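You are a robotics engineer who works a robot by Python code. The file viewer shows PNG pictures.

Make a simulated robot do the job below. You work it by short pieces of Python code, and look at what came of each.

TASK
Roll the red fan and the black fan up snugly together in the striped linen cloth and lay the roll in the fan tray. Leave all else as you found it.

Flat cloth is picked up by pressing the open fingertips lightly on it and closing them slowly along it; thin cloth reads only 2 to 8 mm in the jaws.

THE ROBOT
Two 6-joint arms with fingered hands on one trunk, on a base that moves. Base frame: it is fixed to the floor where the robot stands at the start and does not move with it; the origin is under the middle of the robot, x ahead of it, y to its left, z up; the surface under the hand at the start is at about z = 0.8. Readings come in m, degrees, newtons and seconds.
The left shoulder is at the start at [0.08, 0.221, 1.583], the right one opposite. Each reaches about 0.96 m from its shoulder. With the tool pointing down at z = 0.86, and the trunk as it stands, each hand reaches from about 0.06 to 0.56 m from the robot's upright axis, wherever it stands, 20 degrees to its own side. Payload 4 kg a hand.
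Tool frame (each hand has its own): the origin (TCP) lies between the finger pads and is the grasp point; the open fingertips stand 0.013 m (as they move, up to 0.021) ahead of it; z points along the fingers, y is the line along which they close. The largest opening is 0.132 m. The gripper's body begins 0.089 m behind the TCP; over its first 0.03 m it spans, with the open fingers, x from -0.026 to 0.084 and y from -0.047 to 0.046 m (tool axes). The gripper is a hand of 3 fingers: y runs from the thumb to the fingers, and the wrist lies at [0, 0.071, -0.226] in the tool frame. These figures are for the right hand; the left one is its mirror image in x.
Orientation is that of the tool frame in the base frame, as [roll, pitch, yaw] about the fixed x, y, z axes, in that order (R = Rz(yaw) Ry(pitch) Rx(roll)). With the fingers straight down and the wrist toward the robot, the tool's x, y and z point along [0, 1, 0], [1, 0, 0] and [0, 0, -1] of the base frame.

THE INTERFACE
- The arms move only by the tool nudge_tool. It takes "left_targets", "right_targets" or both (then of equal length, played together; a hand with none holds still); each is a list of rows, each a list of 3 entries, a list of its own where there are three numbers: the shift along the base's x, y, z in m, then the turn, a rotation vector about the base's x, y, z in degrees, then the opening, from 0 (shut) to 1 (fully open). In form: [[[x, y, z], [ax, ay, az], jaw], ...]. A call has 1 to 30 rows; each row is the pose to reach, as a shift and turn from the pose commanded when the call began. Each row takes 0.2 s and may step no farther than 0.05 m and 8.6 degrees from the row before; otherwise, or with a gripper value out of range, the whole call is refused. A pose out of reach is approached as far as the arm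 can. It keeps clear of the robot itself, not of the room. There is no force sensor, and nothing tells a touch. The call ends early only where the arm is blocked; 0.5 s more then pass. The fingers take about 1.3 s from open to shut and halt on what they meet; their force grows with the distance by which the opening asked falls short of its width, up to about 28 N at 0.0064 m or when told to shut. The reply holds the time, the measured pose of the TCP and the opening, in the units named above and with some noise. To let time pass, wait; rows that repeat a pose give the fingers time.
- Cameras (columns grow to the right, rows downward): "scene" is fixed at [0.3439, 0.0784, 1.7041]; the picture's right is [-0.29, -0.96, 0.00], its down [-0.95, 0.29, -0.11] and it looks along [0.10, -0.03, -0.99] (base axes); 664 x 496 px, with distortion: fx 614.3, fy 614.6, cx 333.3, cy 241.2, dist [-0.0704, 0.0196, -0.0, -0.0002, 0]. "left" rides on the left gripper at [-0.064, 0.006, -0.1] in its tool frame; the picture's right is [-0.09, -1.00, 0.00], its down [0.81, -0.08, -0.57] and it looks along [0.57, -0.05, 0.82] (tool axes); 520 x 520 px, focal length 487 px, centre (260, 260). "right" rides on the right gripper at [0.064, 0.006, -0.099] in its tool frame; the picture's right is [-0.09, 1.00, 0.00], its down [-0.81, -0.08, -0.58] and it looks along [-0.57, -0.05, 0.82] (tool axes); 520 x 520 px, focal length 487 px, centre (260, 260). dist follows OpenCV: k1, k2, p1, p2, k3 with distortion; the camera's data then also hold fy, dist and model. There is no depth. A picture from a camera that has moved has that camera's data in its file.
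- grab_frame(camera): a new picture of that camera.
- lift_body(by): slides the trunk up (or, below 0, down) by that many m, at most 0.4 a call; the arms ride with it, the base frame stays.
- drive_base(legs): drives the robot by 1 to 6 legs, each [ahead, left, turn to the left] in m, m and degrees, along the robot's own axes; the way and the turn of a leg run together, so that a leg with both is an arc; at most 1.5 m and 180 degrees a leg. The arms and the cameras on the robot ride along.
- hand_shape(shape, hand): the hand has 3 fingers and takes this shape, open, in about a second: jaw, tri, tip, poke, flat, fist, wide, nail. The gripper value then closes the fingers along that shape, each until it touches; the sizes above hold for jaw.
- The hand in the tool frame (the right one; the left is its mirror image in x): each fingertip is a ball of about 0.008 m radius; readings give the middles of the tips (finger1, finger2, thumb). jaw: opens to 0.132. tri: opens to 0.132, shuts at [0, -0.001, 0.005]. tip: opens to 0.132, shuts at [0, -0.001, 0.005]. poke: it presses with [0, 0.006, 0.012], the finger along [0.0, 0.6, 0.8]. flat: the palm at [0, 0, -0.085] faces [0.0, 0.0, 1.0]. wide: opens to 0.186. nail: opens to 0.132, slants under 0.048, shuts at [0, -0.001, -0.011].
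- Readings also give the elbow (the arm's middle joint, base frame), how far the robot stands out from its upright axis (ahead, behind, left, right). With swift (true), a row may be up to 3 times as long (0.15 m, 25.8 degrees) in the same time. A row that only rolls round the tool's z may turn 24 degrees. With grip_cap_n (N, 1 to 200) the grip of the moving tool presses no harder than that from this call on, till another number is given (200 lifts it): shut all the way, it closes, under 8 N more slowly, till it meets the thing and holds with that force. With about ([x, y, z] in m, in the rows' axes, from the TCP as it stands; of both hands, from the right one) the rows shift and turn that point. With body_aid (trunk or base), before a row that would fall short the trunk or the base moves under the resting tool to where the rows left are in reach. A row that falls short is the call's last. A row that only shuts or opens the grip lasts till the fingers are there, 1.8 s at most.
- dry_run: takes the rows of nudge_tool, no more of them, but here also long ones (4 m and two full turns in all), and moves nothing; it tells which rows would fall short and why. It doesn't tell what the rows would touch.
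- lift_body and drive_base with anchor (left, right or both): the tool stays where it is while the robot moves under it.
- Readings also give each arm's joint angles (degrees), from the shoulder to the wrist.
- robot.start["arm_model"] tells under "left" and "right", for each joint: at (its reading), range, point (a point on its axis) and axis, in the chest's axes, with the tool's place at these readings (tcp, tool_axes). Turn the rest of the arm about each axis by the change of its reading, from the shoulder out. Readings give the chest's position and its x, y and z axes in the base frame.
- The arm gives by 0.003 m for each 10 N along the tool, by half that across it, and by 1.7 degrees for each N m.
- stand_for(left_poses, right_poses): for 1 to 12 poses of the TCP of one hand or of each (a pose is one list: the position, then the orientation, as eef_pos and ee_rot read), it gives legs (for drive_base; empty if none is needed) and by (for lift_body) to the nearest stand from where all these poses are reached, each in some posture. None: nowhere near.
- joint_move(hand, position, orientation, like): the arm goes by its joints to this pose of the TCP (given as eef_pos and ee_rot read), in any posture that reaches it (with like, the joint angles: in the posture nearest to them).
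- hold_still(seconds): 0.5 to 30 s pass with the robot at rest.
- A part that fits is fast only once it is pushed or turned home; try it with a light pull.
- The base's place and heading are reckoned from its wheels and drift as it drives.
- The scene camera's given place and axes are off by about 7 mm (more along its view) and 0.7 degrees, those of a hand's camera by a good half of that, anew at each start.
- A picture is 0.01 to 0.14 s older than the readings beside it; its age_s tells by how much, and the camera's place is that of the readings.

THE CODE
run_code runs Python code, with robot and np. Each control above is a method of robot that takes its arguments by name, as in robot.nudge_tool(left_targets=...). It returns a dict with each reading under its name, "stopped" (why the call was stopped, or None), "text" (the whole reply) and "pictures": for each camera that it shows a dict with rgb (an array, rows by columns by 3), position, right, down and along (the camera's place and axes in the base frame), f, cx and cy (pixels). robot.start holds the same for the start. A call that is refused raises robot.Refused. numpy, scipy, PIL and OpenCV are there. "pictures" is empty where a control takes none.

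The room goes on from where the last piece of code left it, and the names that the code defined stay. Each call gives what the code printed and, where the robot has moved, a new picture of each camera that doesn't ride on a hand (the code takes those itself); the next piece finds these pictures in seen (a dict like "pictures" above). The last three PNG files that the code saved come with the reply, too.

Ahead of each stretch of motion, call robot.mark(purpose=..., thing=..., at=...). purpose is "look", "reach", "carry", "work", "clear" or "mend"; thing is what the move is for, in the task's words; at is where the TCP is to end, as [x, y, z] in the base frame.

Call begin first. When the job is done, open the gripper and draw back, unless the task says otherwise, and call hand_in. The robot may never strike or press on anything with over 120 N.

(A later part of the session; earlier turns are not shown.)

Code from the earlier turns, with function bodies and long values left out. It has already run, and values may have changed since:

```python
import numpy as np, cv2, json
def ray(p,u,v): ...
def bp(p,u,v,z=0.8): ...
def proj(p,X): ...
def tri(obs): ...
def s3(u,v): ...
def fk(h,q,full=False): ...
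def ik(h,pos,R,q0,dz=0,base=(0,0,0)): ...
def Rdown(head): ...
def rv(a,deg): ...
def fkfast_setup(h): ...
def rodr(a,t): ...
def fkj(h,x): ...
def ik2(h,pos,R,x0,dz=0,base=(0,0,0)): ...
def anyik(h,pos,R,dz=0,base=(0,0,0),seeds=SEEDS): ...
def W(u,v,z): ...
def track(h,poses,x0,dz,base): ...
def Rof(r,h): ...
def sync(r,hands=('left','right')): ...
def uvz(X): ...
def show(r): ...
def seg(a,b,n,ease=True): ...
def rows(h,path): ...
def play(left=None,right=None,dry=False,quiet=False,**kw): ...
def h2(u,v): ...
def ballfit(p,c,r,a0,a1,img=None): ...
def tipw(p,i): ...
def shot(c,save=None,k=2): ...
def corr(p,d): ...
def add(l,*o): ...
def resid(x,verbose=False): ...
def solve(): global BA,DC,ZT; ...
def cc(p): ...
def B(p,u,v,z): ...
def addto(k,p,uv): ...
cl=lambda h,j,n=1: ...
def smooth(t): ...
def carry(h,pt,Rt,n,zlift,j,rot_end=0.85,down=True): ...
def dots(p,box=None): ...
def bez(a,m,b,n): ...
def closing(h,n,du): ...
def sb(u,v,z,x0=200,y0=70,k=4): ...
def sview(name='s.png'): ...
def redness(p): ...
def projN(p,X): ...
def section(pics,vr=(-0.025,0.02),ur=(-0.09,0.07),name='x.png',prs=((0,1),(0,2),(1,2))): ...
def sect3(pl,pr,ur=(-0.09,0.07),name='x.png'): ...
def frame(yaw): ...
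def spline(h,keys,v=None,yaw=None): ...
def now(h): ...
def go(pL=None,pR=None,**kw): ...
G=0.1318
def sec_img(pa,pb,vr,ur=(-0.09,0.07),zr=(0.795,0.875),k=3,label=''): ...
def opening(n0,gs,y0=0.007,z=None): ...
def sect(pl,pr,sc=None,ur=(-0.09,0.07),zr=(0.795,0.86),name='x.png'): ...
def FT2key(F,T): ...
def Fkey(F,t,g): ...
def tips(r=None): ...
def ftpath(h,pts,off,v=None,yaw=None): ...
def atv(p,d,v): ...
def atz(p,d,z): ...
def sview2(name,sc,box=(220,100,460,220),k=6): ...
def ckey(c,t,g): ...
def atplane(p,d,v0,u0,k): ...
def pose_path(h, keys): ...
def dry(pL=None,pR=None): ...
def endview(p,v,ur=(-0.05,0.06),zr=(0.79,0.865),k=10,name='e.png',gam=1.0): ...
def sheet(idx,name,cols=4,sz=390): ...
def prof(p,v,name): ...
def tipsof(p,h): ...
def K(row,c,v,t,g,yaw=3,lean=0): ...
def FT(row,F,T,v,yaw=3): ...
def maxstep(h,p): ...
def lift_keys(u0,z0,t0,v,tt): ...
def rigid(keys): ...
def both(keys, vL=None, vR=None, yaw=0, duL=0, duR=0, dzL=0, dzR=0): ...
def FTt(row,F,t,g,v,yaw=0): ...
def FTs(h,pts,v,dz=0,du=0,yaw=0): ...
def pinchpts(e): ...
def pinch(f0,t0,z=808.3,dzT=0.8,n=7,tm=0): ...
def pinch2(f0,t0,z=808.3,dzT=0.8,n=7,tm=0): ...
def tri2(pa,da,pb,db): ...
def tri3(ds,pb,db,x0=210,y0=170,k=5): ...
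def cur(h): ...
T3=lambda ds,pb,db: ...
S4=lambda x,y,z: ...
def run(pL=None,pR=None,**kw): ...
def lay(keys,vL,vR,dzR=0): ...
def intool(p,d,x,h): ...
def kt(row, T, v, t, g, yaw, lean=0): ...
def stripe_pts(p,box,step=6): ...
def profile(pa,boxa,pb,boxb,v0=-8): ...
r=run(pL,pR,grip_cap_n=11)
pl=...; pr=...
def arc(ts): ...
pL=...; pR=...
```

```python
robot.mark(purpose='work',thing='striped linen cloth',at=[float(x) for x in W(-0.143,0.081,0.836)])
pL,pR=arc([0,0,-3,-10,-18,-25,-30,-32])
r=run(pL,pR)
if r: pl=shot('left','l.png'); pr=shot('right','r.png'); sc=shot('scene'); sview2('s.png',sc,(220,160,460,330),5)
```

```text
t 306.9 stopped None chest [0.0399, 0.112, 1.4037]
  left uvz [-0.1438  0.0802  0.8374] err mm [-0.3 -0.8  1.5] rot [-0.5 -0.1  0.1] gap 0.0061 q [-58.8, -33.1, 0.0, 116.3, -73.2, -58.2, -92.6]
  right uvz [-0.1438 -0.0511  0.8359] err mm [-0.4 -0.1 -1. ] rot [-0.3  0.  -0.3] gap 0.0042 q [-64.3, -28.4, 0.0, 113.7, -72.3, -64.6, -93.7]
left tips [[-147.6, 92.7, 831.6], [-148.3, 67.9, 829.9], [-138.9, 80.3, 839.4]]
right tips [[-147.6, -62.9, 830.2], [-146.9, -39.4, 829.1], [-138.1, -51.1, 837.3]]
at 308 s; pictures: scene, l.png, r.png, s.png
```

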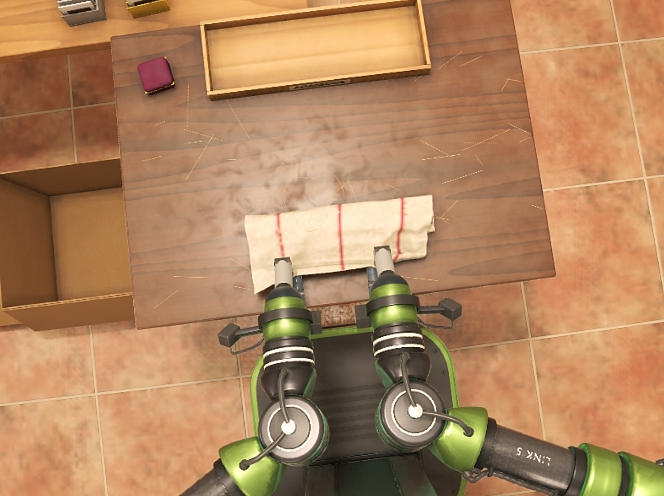

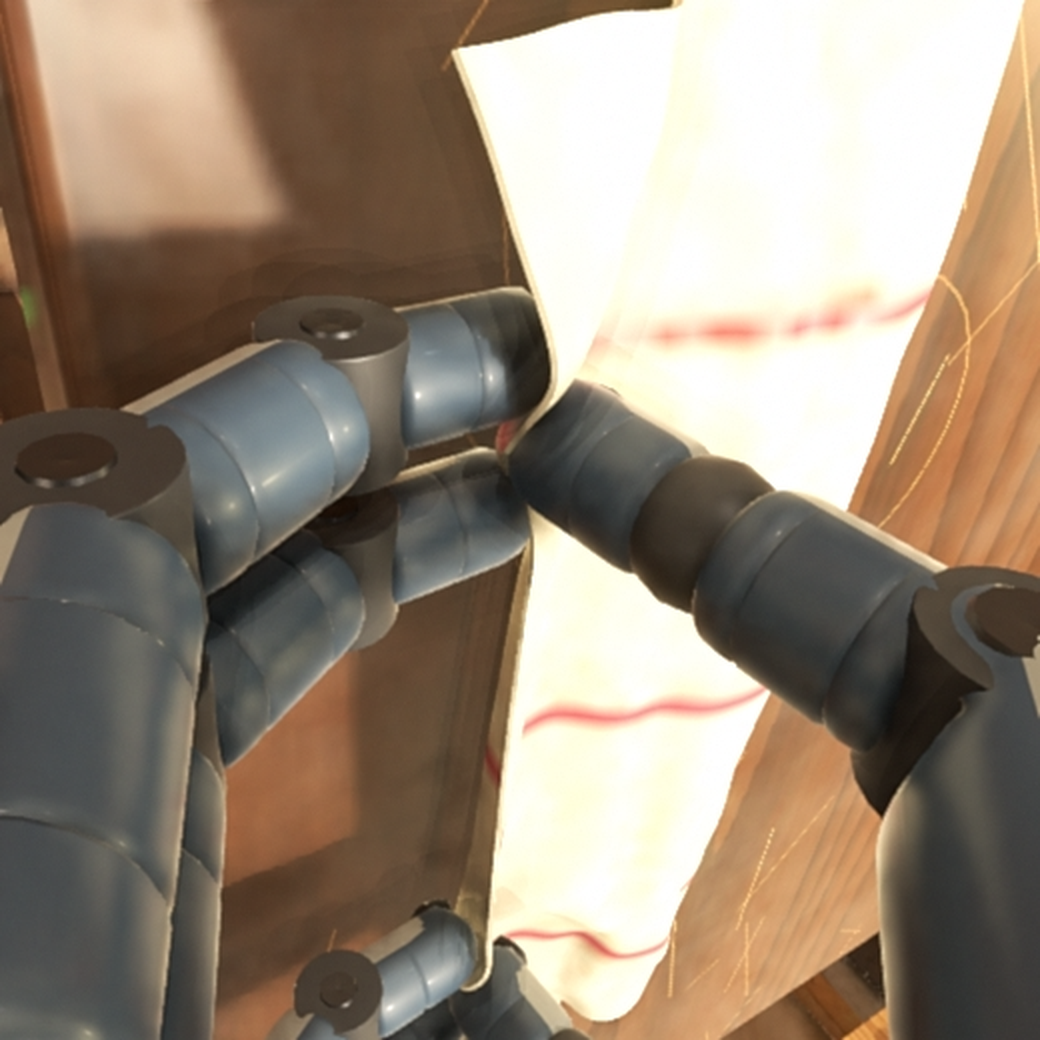

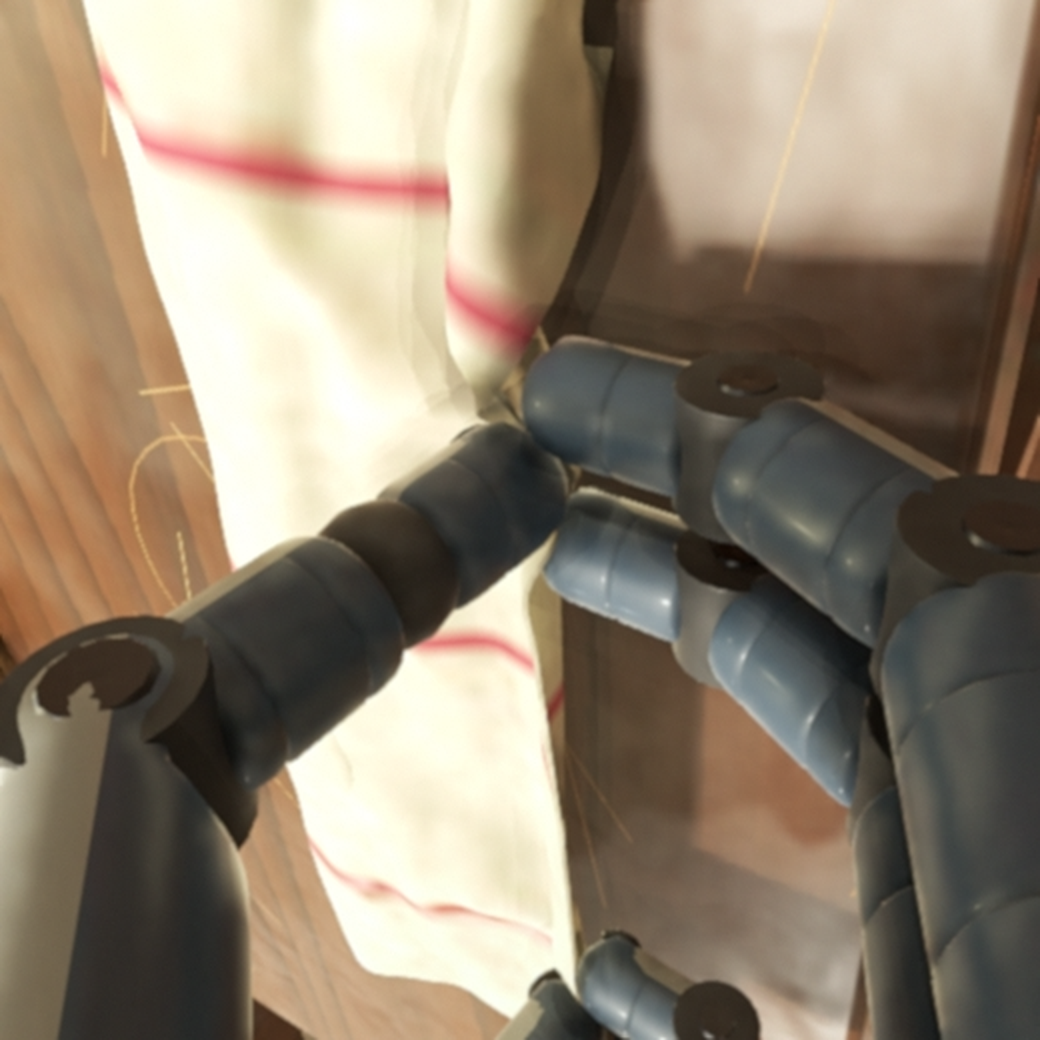

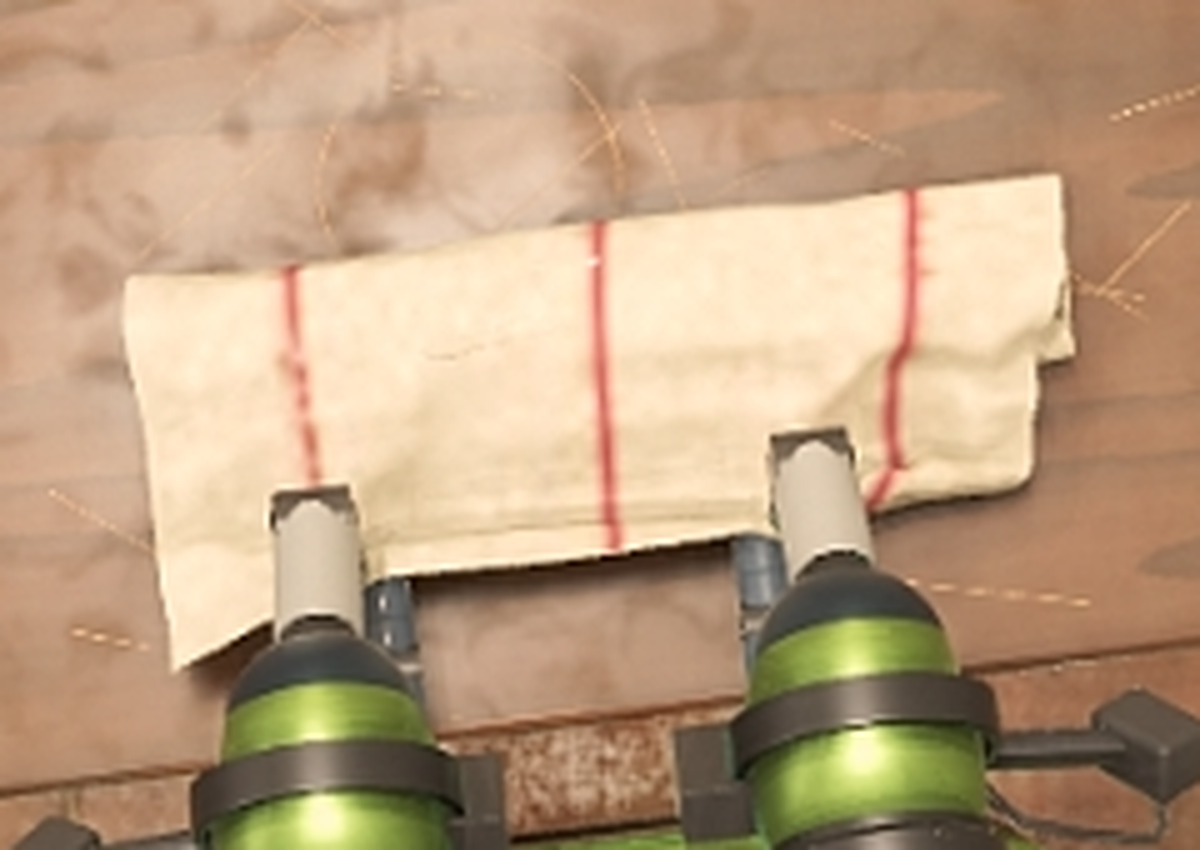

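```python
def farside(pts,z=0.818):
    for x,y in pts: print((x,y),np.round(1000*sb(x,y,z,220,160,5),1))
farside([(125,278),(290,266),(430,252),(598,222),(800,203),(912,190),(1058,175),(1073,355),(1030,480),(175,668),(615,548)])
print(profile(pl,(527,680,766,740),pr,(420,625,533,675),0))
print(tri3((598,235),pl,(762,692),220,160,5),tri3((290,280),pl,(925,298),220,160,5),tri3((912,205),pr,(140,138),220,160,5))
```

```text
(125, 278) [-47.8 132.  818. ]
(290, 266) [-49.9  84.6 818. ]
(430, 252) [-50.5  44.3 818. ]
(598, 222) [-47.5  -4.4 818. ]
(800, 203) [-48.7 -62.4 818. ]
(912, 190) [-48.6 -94.8 818. ]
(1058, 175) [ -49.1 -136.9  818. ]
(1073, 355) [-101.1 -134.3  818. ]
(1030, 480) [-135.1 -117.5  818. ]
(175, 668) [-160.1  128.9  818. ]
(615, 548) [-140.7    1.6  818. ]
[[-123.1, 3.2, 819.8], [-120.2, 2.9, 819.2], [-117.9, 2.7, 819.0], [-115.9, 2.5, 819.5], [-113.9, 2.6, 820.3], [-112.2, 2.5, 821.3], [-110.5, 2.3, 822.6], [-108.9, 2.4, 823.6], [-107.3, 2.3, 824.8], [-105.7, 2.5, 825.8]]
([-61.5, -11.0, 825.6], np.float64(11.5)) ([-55.5, 83.8, 826.4], np.float64(0.5)) ([-57.0, -83.9, 818.0], np.float64(10.9))
at 308 s; pictures: none, as the robot has not moved
```

```python
pL=pose_path('left',[cur('left'),K(3,(-149,822),0.081,-32,0,0),K(6,(-155,815.5),0.081,-32,0,0)])
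pR=pose_path('right',[cur('right'),K(3,(-149,824),-0.051,-32,0,0),K(6,(-155,818),-0.051,-32,0,0)])
r=run(pL,pR)
if r: pl=shot('left','l.png'); pr=shot('right','r.png'); sc=shot('scene'); sview2('s.png',sc,(220,160,460,330),5)
```

```text
t 309.7 stopped None chest [0.04, 0.112, 1.4037]
  left uvz [-0.1581  0.0808  0.8201] err mm [-0.7 -0.2  0.7] rot [-0.5 -0.1  0.1] gap 0.0061 q [-63.3, -33.5, 0.0, 113.6, -74.9, -61.6, -87.8]
  right uvz [-0.1581 -0.0496  0.8215] err mm [-0.7  1.4 -0.4] rot [-0.3  0.  -0.3] gap 0.0042 q [-68.1, -28.7, 0.0, 111.3, -73.5, -67.4, -89.7]
left tips [[-161.9, 93.2, 814.3], [-162.6, 68.5, 812.6], [-153.2, 80.9, 822.1]]
right tips [[-161.9, -61.4, 815.8], [-162.2, -37.5, 815.3], [-152.4, -49.6, 822.9]]
at 311 s; pictures: scene, l.png, r.png, s.png
```

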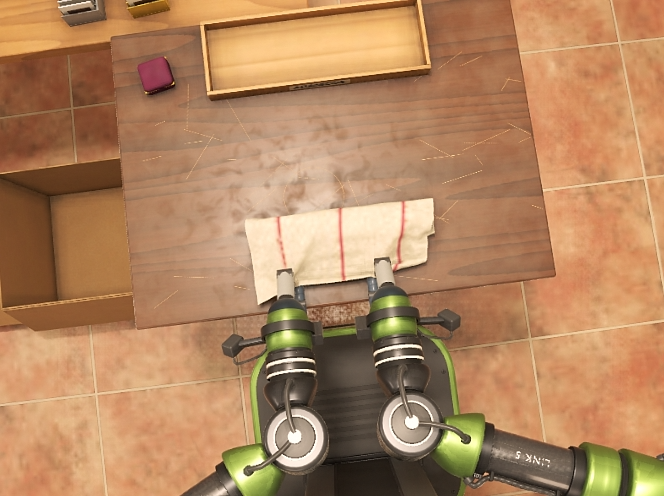

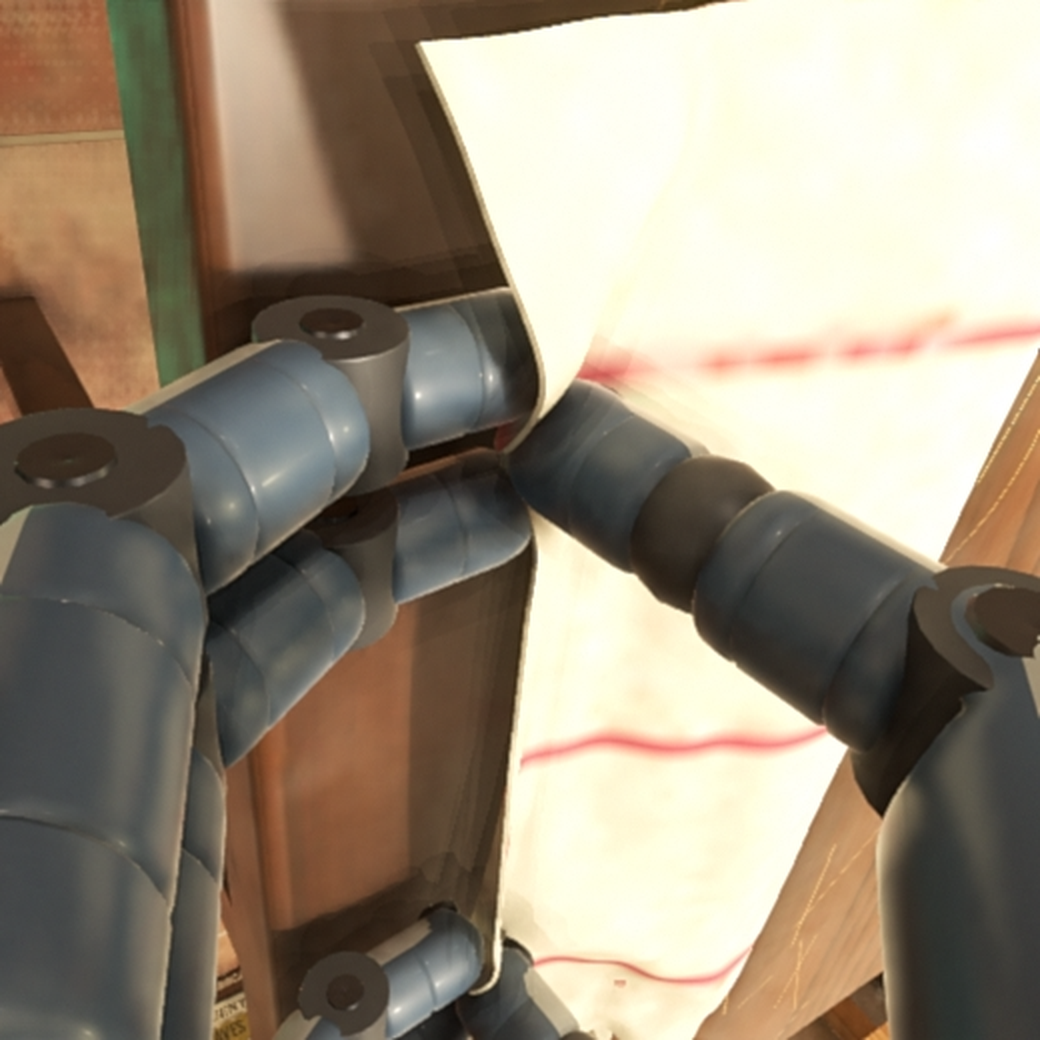

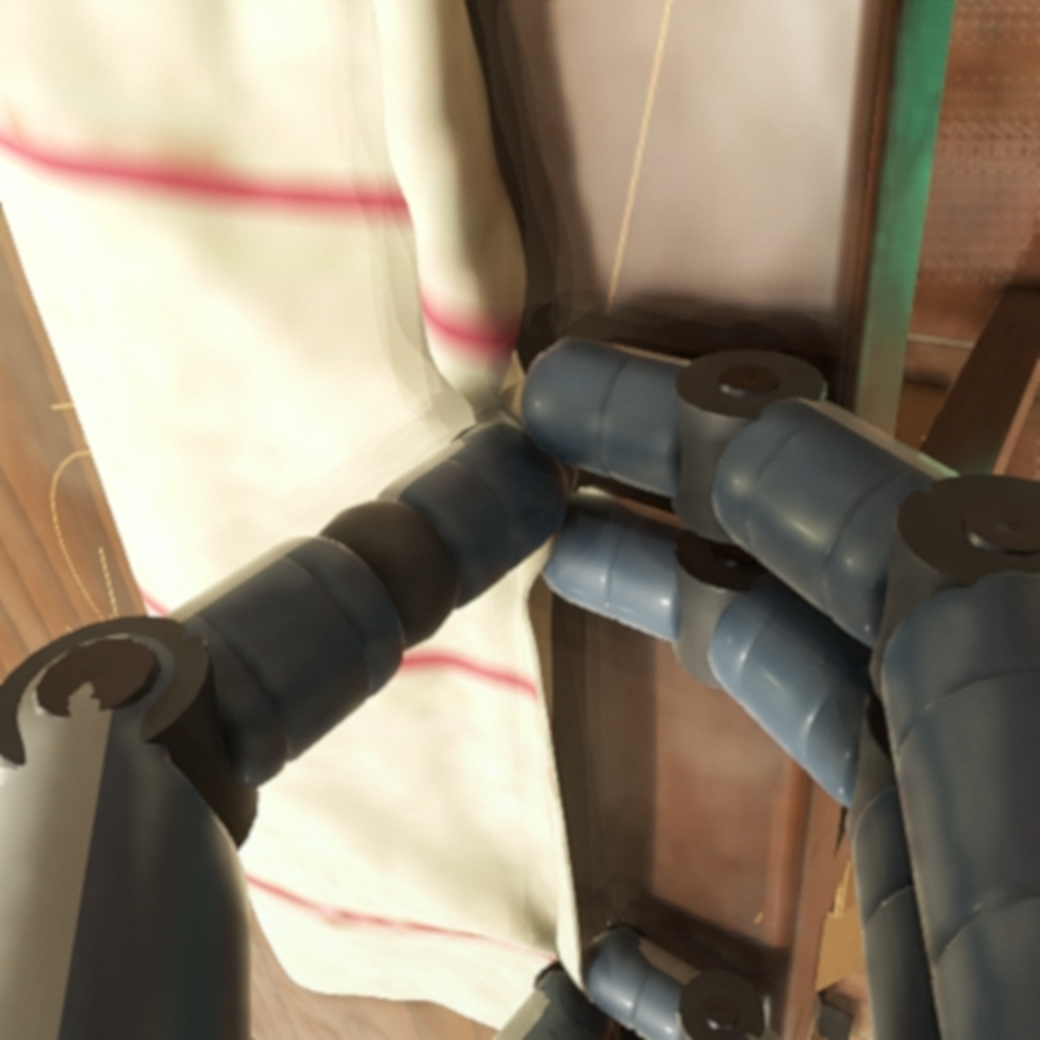

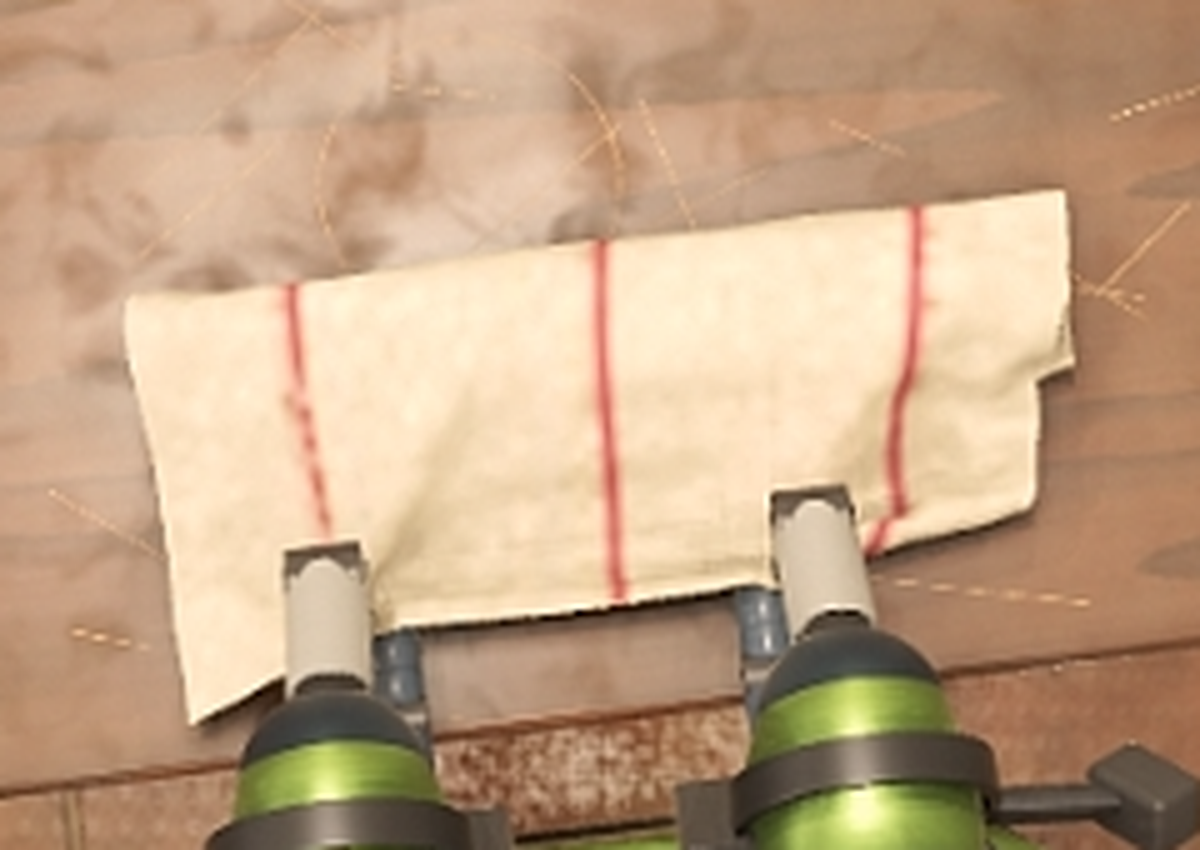

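```python
robot.mark(purpose='reach',thing='roll',at=[float(x) for x in W(-0.076,0.057,0.816)])
pL=pose_path('left',[cur('left'),K(1,(-156,816),0.081,-32,3,0),K(4,(-164,823),0.081,-29,26,0),K(7,(-158,850),0.078,-20,38,0),K(13,(-100,862),0.063,-4,52,0,-1),K(16,(-76,850),0.058,1,54,0,-1)])
pR=pose_path('right',[cur('right'),K(1,(-156,818),-0.051,-32,3,0),K(4,(-164,824.5),-0.051,-29,26,0),K(7,(-158,851),-0.052,-20,38,0),K(13,(-100,863),-0.054,-4,52,0,1),K(16,(-76,851),-0.054,1,54,0,1)])
tipsof(pL[:5],'left')
r=run(pL,pR)
if r: pl=shot('left','l.png'); pr=shot('right','r.png'); sc=shot('scene'); sview2('s.png',sc,(220,160,460,330),5)
```

```text
[[-164, 69, 811], [-164, 93, 811], [-148, 81, 822]]
[[-169, 69, 810], [-169, 93, 810], [-148, 81, 825]]
[[-177, 69, 811], [-177, 93, 811], [-148, 81, 829]]
[[-182, 69, 812], [-182, 93, 812], [-146, 81, 834]]
[[-184, 69, 820], [-184, 93, 820], [-143, 81, 842]]
t 314.9 stopped None chest [0.0415, 0.1116, 1.4032]
  left uvz [-0.0757  0.0587  0.8555] err mm [0.2 0.7 0.9] rot [-0.2 -0.1  0.2] gap 0.0534 q [-30.9, -10.8, 0.0, 116.3, -19.1, -71.0, -148.1]
  right uvz [-0.0746 -0.0533  0.8534] err mm [ 1.3  0.7 -2.2] rot [-0.3 -0.3  0.2] gap 0.0533 q [-32.3, -10.3, 0.0, 115.5, -20.5, -71.3, -146.8]
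left tips [[-110.8, 70.1, 850.5], [-109.4, 46.8, 850.9], [-40.0, 58.7, 850.8]]
right tips [[-109.8, -65.5, 848.4], [-109.7, -41.0, 849.4], [-38.7, -52.9, 849.4]]
at 315 s; pictures: scene, l.png, r.png, s.png
```

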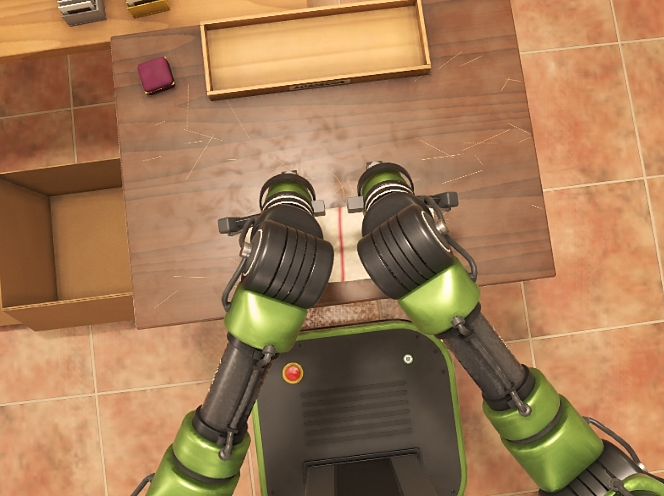

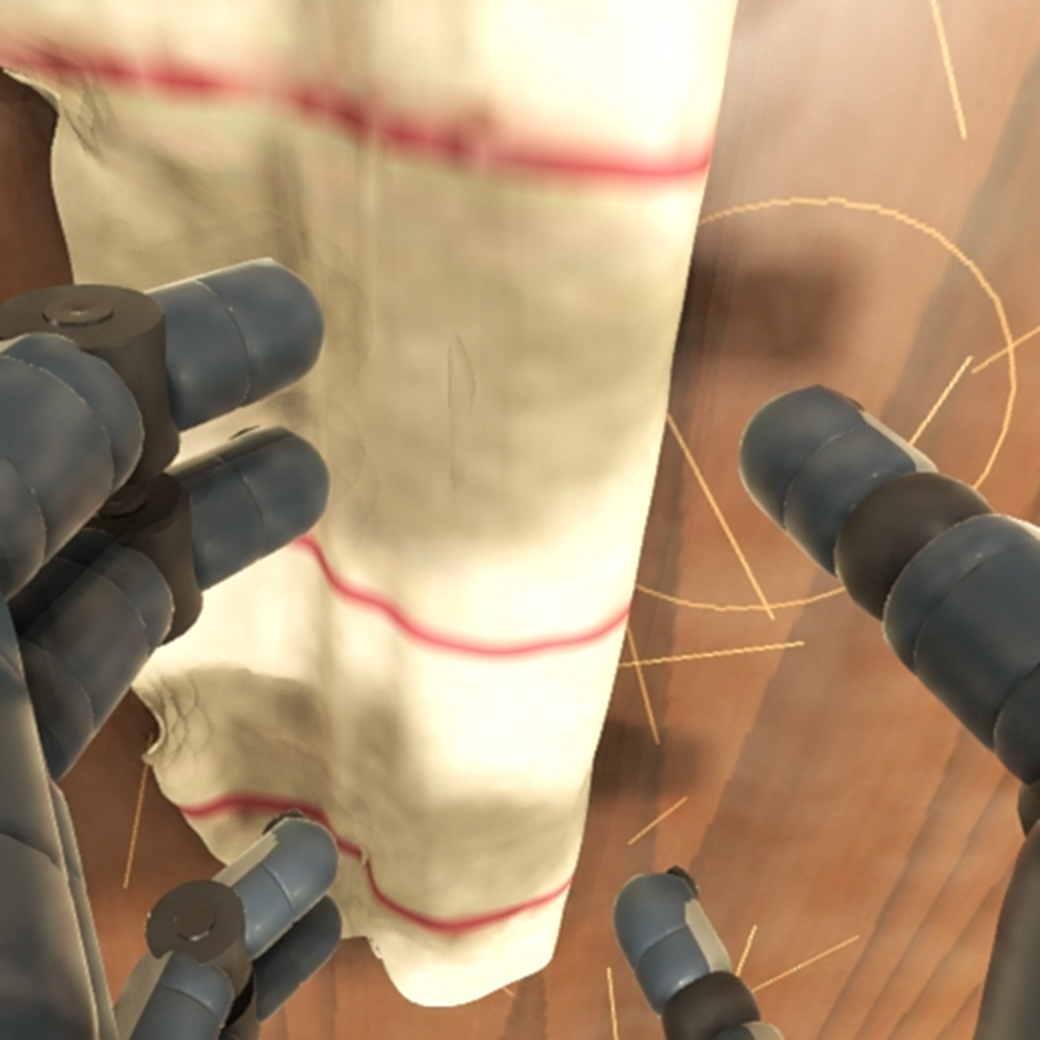

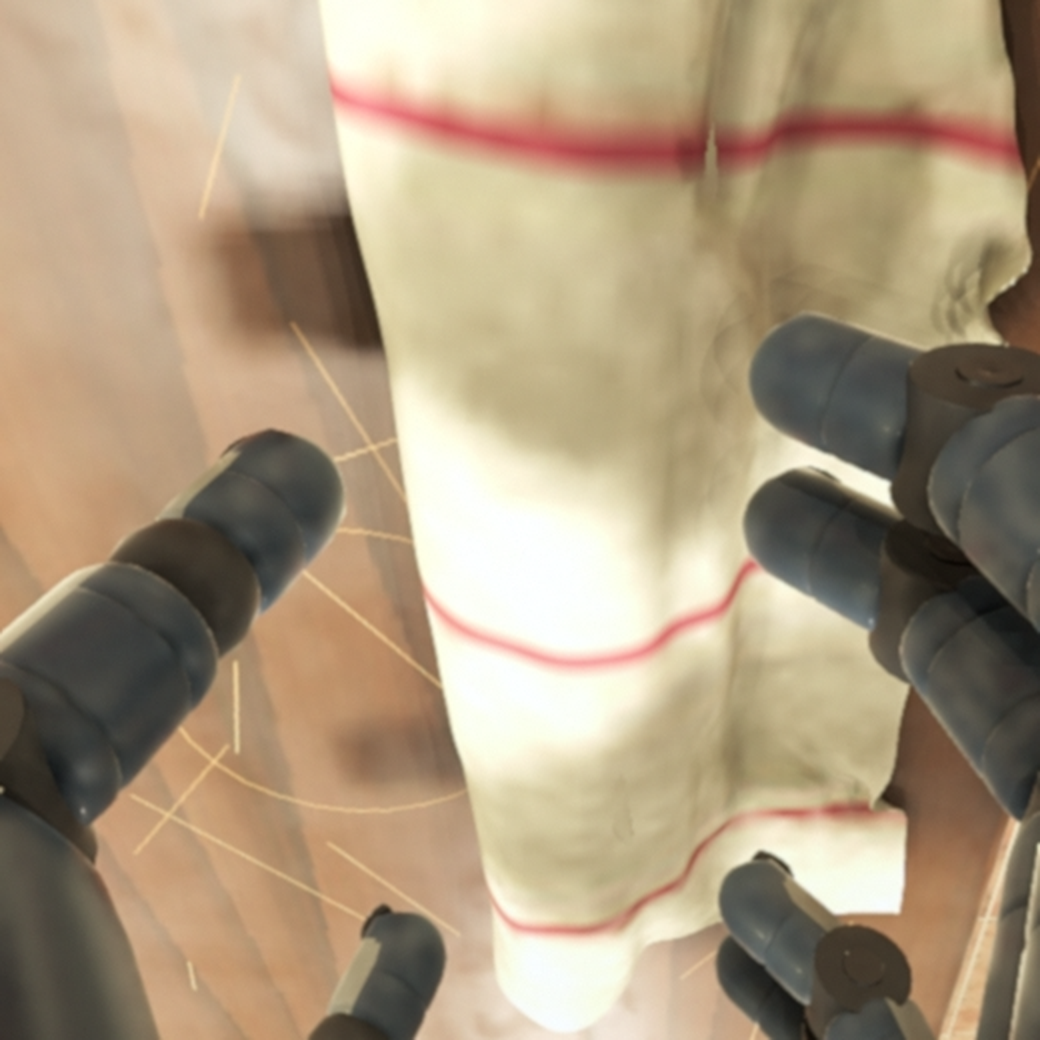

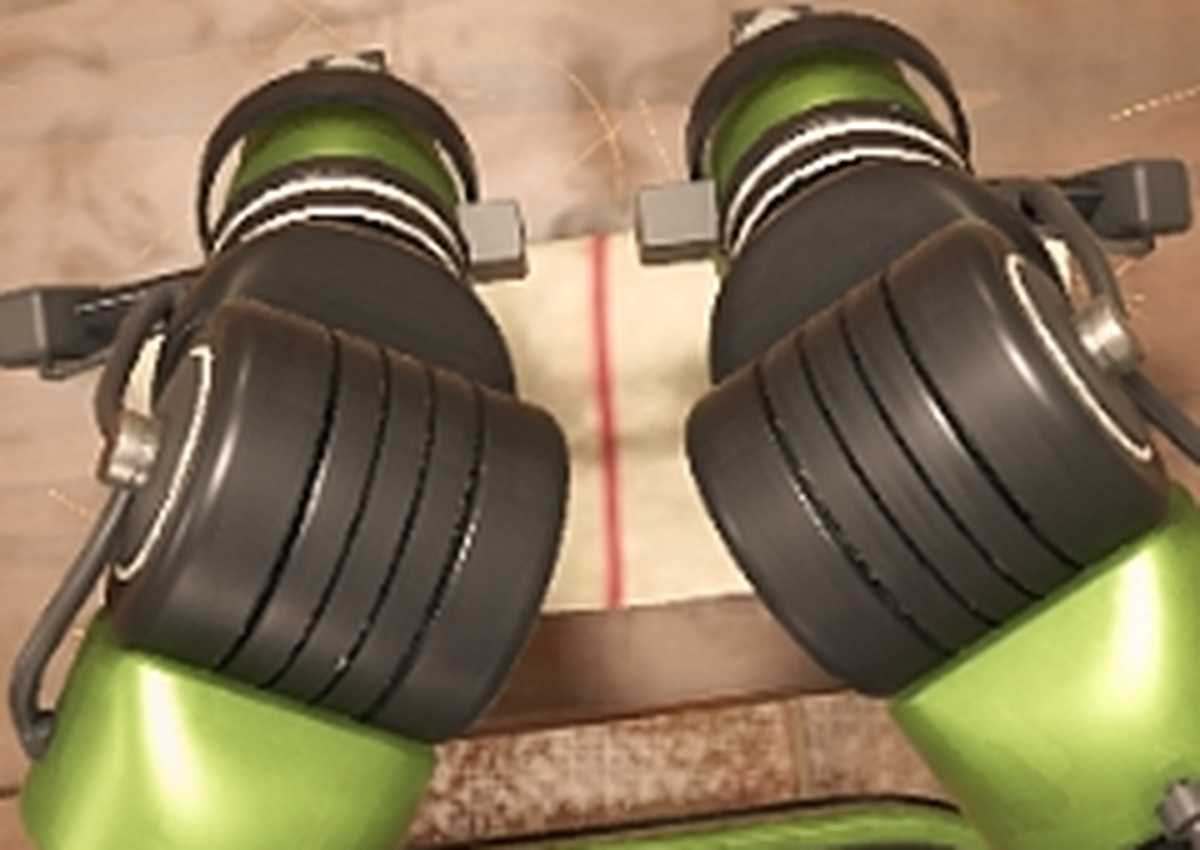

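```python
print(profile(pl,(298,530,630,670),pr,(424,555,760,680),-3))
print(profile(pl,(20,40,710,190),pr,(494,795,900,945),84))
print(profile(pl,(180,790,572,940),pr,(332,75,1020,180),-90))
farside([(598,237),(615,607)])
for d in [(735,5),(700,220),(668,410),(630,605),(595,770),(570,885),(552,958)]: print('L',d,atz(pl,d,0.818))
for d in [(320,5),(385,340),(425,592),(465,780),(495,910)]: print('R',d,atz(pr,d,0.818))
```

```text
[[-114.0, 0.6, 808.5], [-106.0, 0.7, 820.6], [-103.9, 0.3, 821.9], [-101.9, 0.2, 822.6], [-99.9, 0.3, 823.3], [-97.9, 0.5, 824.4], [-95.8, 0.8, 826.1], [-93.9, 0.5, 827.9], [-91.9, 0.4, 829.7], [-89.9, -0.0, 831.0], [-87.9, -0.1, 831.8], [-86.0, -0.2, 832.2], [-84.2, -0.3, 832.5], [-82.4, -0.4, 832.7], [-80.6, -0.6, 833.0], [-78.8, -0.7, 833.0], [-77.0, -1.0, 832.9], [-75.2, -1.2, 832.6], [-73.4, -1.4, 832.1], [-71.4, -1.8, 831.2], [-69.6, -2.0, 830.3], [-67.8, -2.2, 829.4], [-65.9, -2.4, 828.5], [-64.1, -2.5, 827.6], [-62.0, -2.9, 826.9], [-56.0, -4.0, 822.5]]
[[-141.1, 84.4, 804.3], [-140.1, 84.0, 804.3], [-69.1, 85.8, 831.2], [-68.0, 85.7, 831.2], [-66.6, 85.7, 831.1], [-65.2, 85.7, 830.9], [-63.9, 85.6, 830.8], [-62.5, 85.5, 830.4], [-61.1, 85.5, 829.8], [-59.7, 85.3, 828.4], [-59.0, 85.5, 828.3]]
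[[-143.8, -80.2, 815.6], [-141.6, -80.9, 815.2], [-139.6, -81.2, 813.7], [-137.6, -81.6, 812.1], [-135.5, -83.0, 811.4], [-83.8, -89.7, 834.7], [-81.4, -90.2, 834.8], [-79.0, -90.7, 834.3], [-76.7, -91.0, 833.7], [-74.3, -91.4, 832.6], [-72.1, -91.8, 831.6], [-69.7, -92.2, 830.4]]
(598, 237) [-51.8  -3.9 818. ]
(615, 607) [-157.2    3.5  818. ]
L (735, 5) [-53.8 103.9 818. ]
L (700, 220) [-52.5  75.7 818. ]
L (668, 410) [-51.1  43.5 818. ]
L (630, 605) [-50.3  -0.2 818. ]
L (595, 770) [-50.  -50.2 818. ]
L (570, 885) [-49.8 -95.7 818. ]
L (552, 958) [ -50.3 -131.1  818. ]
R (320, 5) [ -52.  -106.3  818. ]
R (385, 340) [-52.7 -59.  818. ]
R (425, 592) [-51.8  -7.3 818. ]
R (465, 780) [-53.1  46.9 818. ]
R (495, 910) [-54.8  96.8 818. ]
at 315 s; pictures: none, as the robot has not moved
```

```python
pL=pose_path('left',[cur('left'),K(3,(-79,830),0.056,1,61,0,-1),K(6,(-79,810.6),0.055,1.3,61,0,-1),K(7,(-78.5,809.3),0.055,1.3,58,0,-1),K(11,(-75,809.0),0.055,1.5,38,0,-1),K(13,(-74.8,809.0),0.055,1.5,29,0,-1)])
pR=pose_path('right',[cur('right'),K(3,(-79.5,831.5),-0.055,1,61,0,1),K(6,(-79.5,812.6),-0.055,1.5,61,0,1),K(7,(-79,811.3),-0.055,1.5,58,0,1),K(11,(-75,811),-0.055,2,38,0,1),K(13,(-74.6,811),-0.055,2,29,0,1)])
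r=run(pL,pR,grip_cap_n=17)
if r: pl=shot('left','l.png'); pr=shot('right','r.png')
```

```text
t 318.2 stopped None chest [0.0411, 0.1115, 1.4033]
  left uvz [-0.0746  0.0547  0.8144] err mm [ 0.1 -0.3  0.8] rot [-0.3  0.3  0.1] gap 0.0348 q [-31.0, -10.5, 0.0, 109.2, -19.6, -65.6, -145.8]
  right uvz [-0.0733 -0.0539  0.814 ] err mm [ 1.1  1.1 -1.6] rot [-0.3 -0.2  0.1] gap 0.0347 q [-31.5, -10.1, 0.0, 108.8, -20.2, -65.8, -145.4]
left tips [[-99.8, 66.3, 809.6], [-99.7, 42.4, 810.6], [-51.9, 55.0, 811.2]]
right tips [[-99.7, -65.5, 809.6], [-98.3, -41.9, 809.5], [-50.4, -53.8, 810.0]]
at 319 s; pictures: scene, l.png, r.png
```

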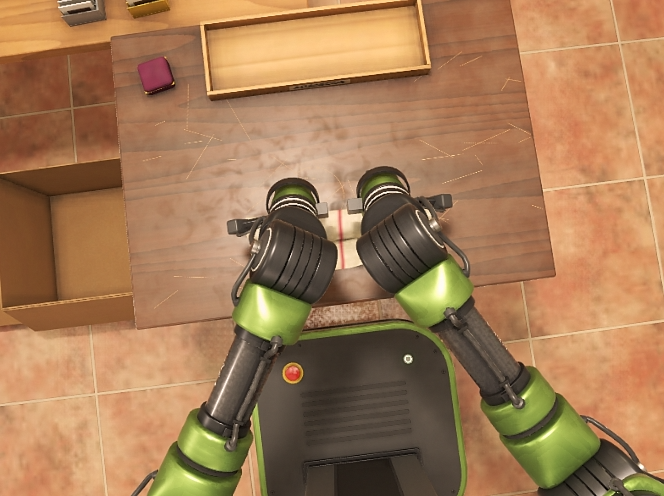

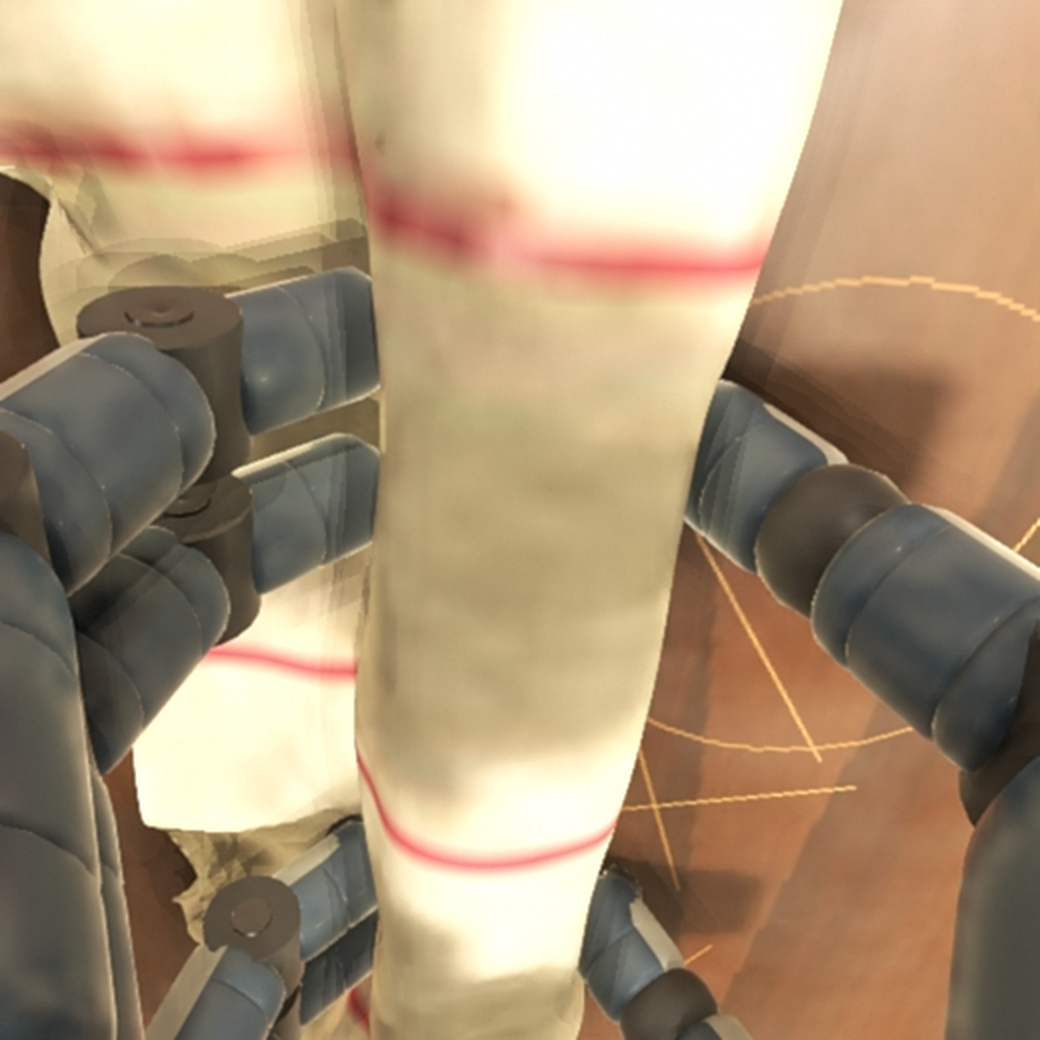

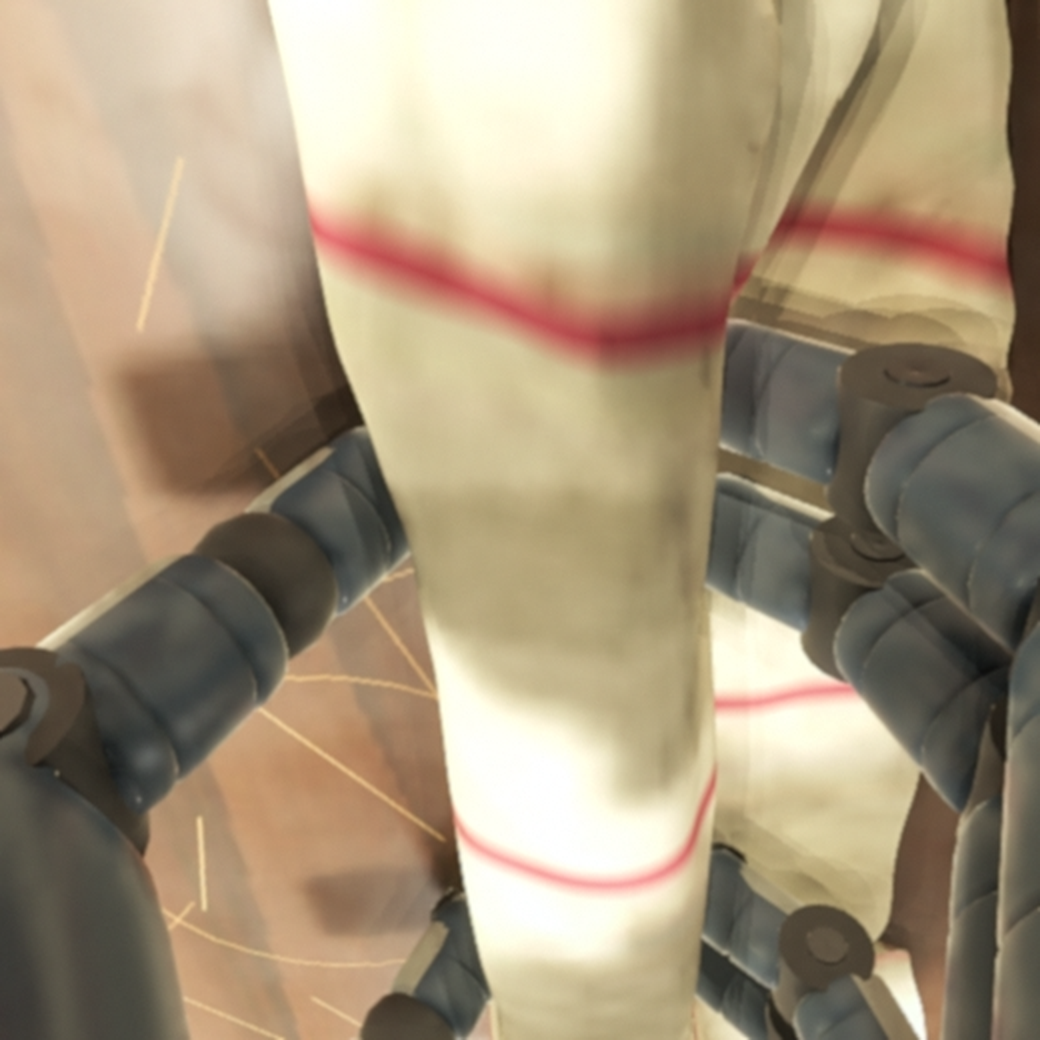

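```python
robot.mark(purpose='carry',thing='roll',at=[float(x) for x in W(0.19,0.058,0.822)])
pL,pR=rigid([(2,0,0,0.007,0,0),(6,0.012,0,0.055,0,0)])
r=run(pL,pR)
if r: pl=shot('left','l.png'); pr=shot('right','r.png')
for ue,t in ((0.245,0),(0.245,-12),(0.265,-15),(0.265,-25)):
    pL,pR=rigid([(6,0.11,0.002,0.04,0,t*.3),(14,ue+0.0627,0.003,0.03,0,t),(18,0.205+0.0627,0.003,-0.025,0,t*.4),(21,0.19+0.0627,0.003,-0.047,0,0)])
    print(ue,t,dry(pL,pR))
```

```text
t 320.7 stopped None chest [0.0418, 0.1115, 1.4032]
  left uvz [-0.0617  0.0543  0.8684] err mm [ 1.  -0.7 -0.2] rot [-0.3  0.4  0.2] gap 0.0353 q [-29.9, -7.8, 0.0, 115.9, -17.8, -74.1, -150.1]
  right uvz [-0.0634 -0.0531  0.868 ] err mm [-1.   1.9 -2.6] rot [-0.3 -0.2 -0. ] gap 0.0346 q [-30.5, -7.7, 0.0, 115.8, -18.6, -74.4, -149.6]
left tips [[-87.0, 65.9, 863.7], [-86.8, 42.1, 864.6], [-39.1, 54.7, 865.1]]
right tips [[-88.0, -64.6, 863.6], [-88.5, -40.7, 863.8], [-40.5, -53.0, 864.0]]
0.245 0 every row is in reach
0.245 -12 every row is in reach
0.265 -15 every row is in reach
0.265 -25 every row is in reach
at 322 s; pictures: scene, l.png, r.png
```

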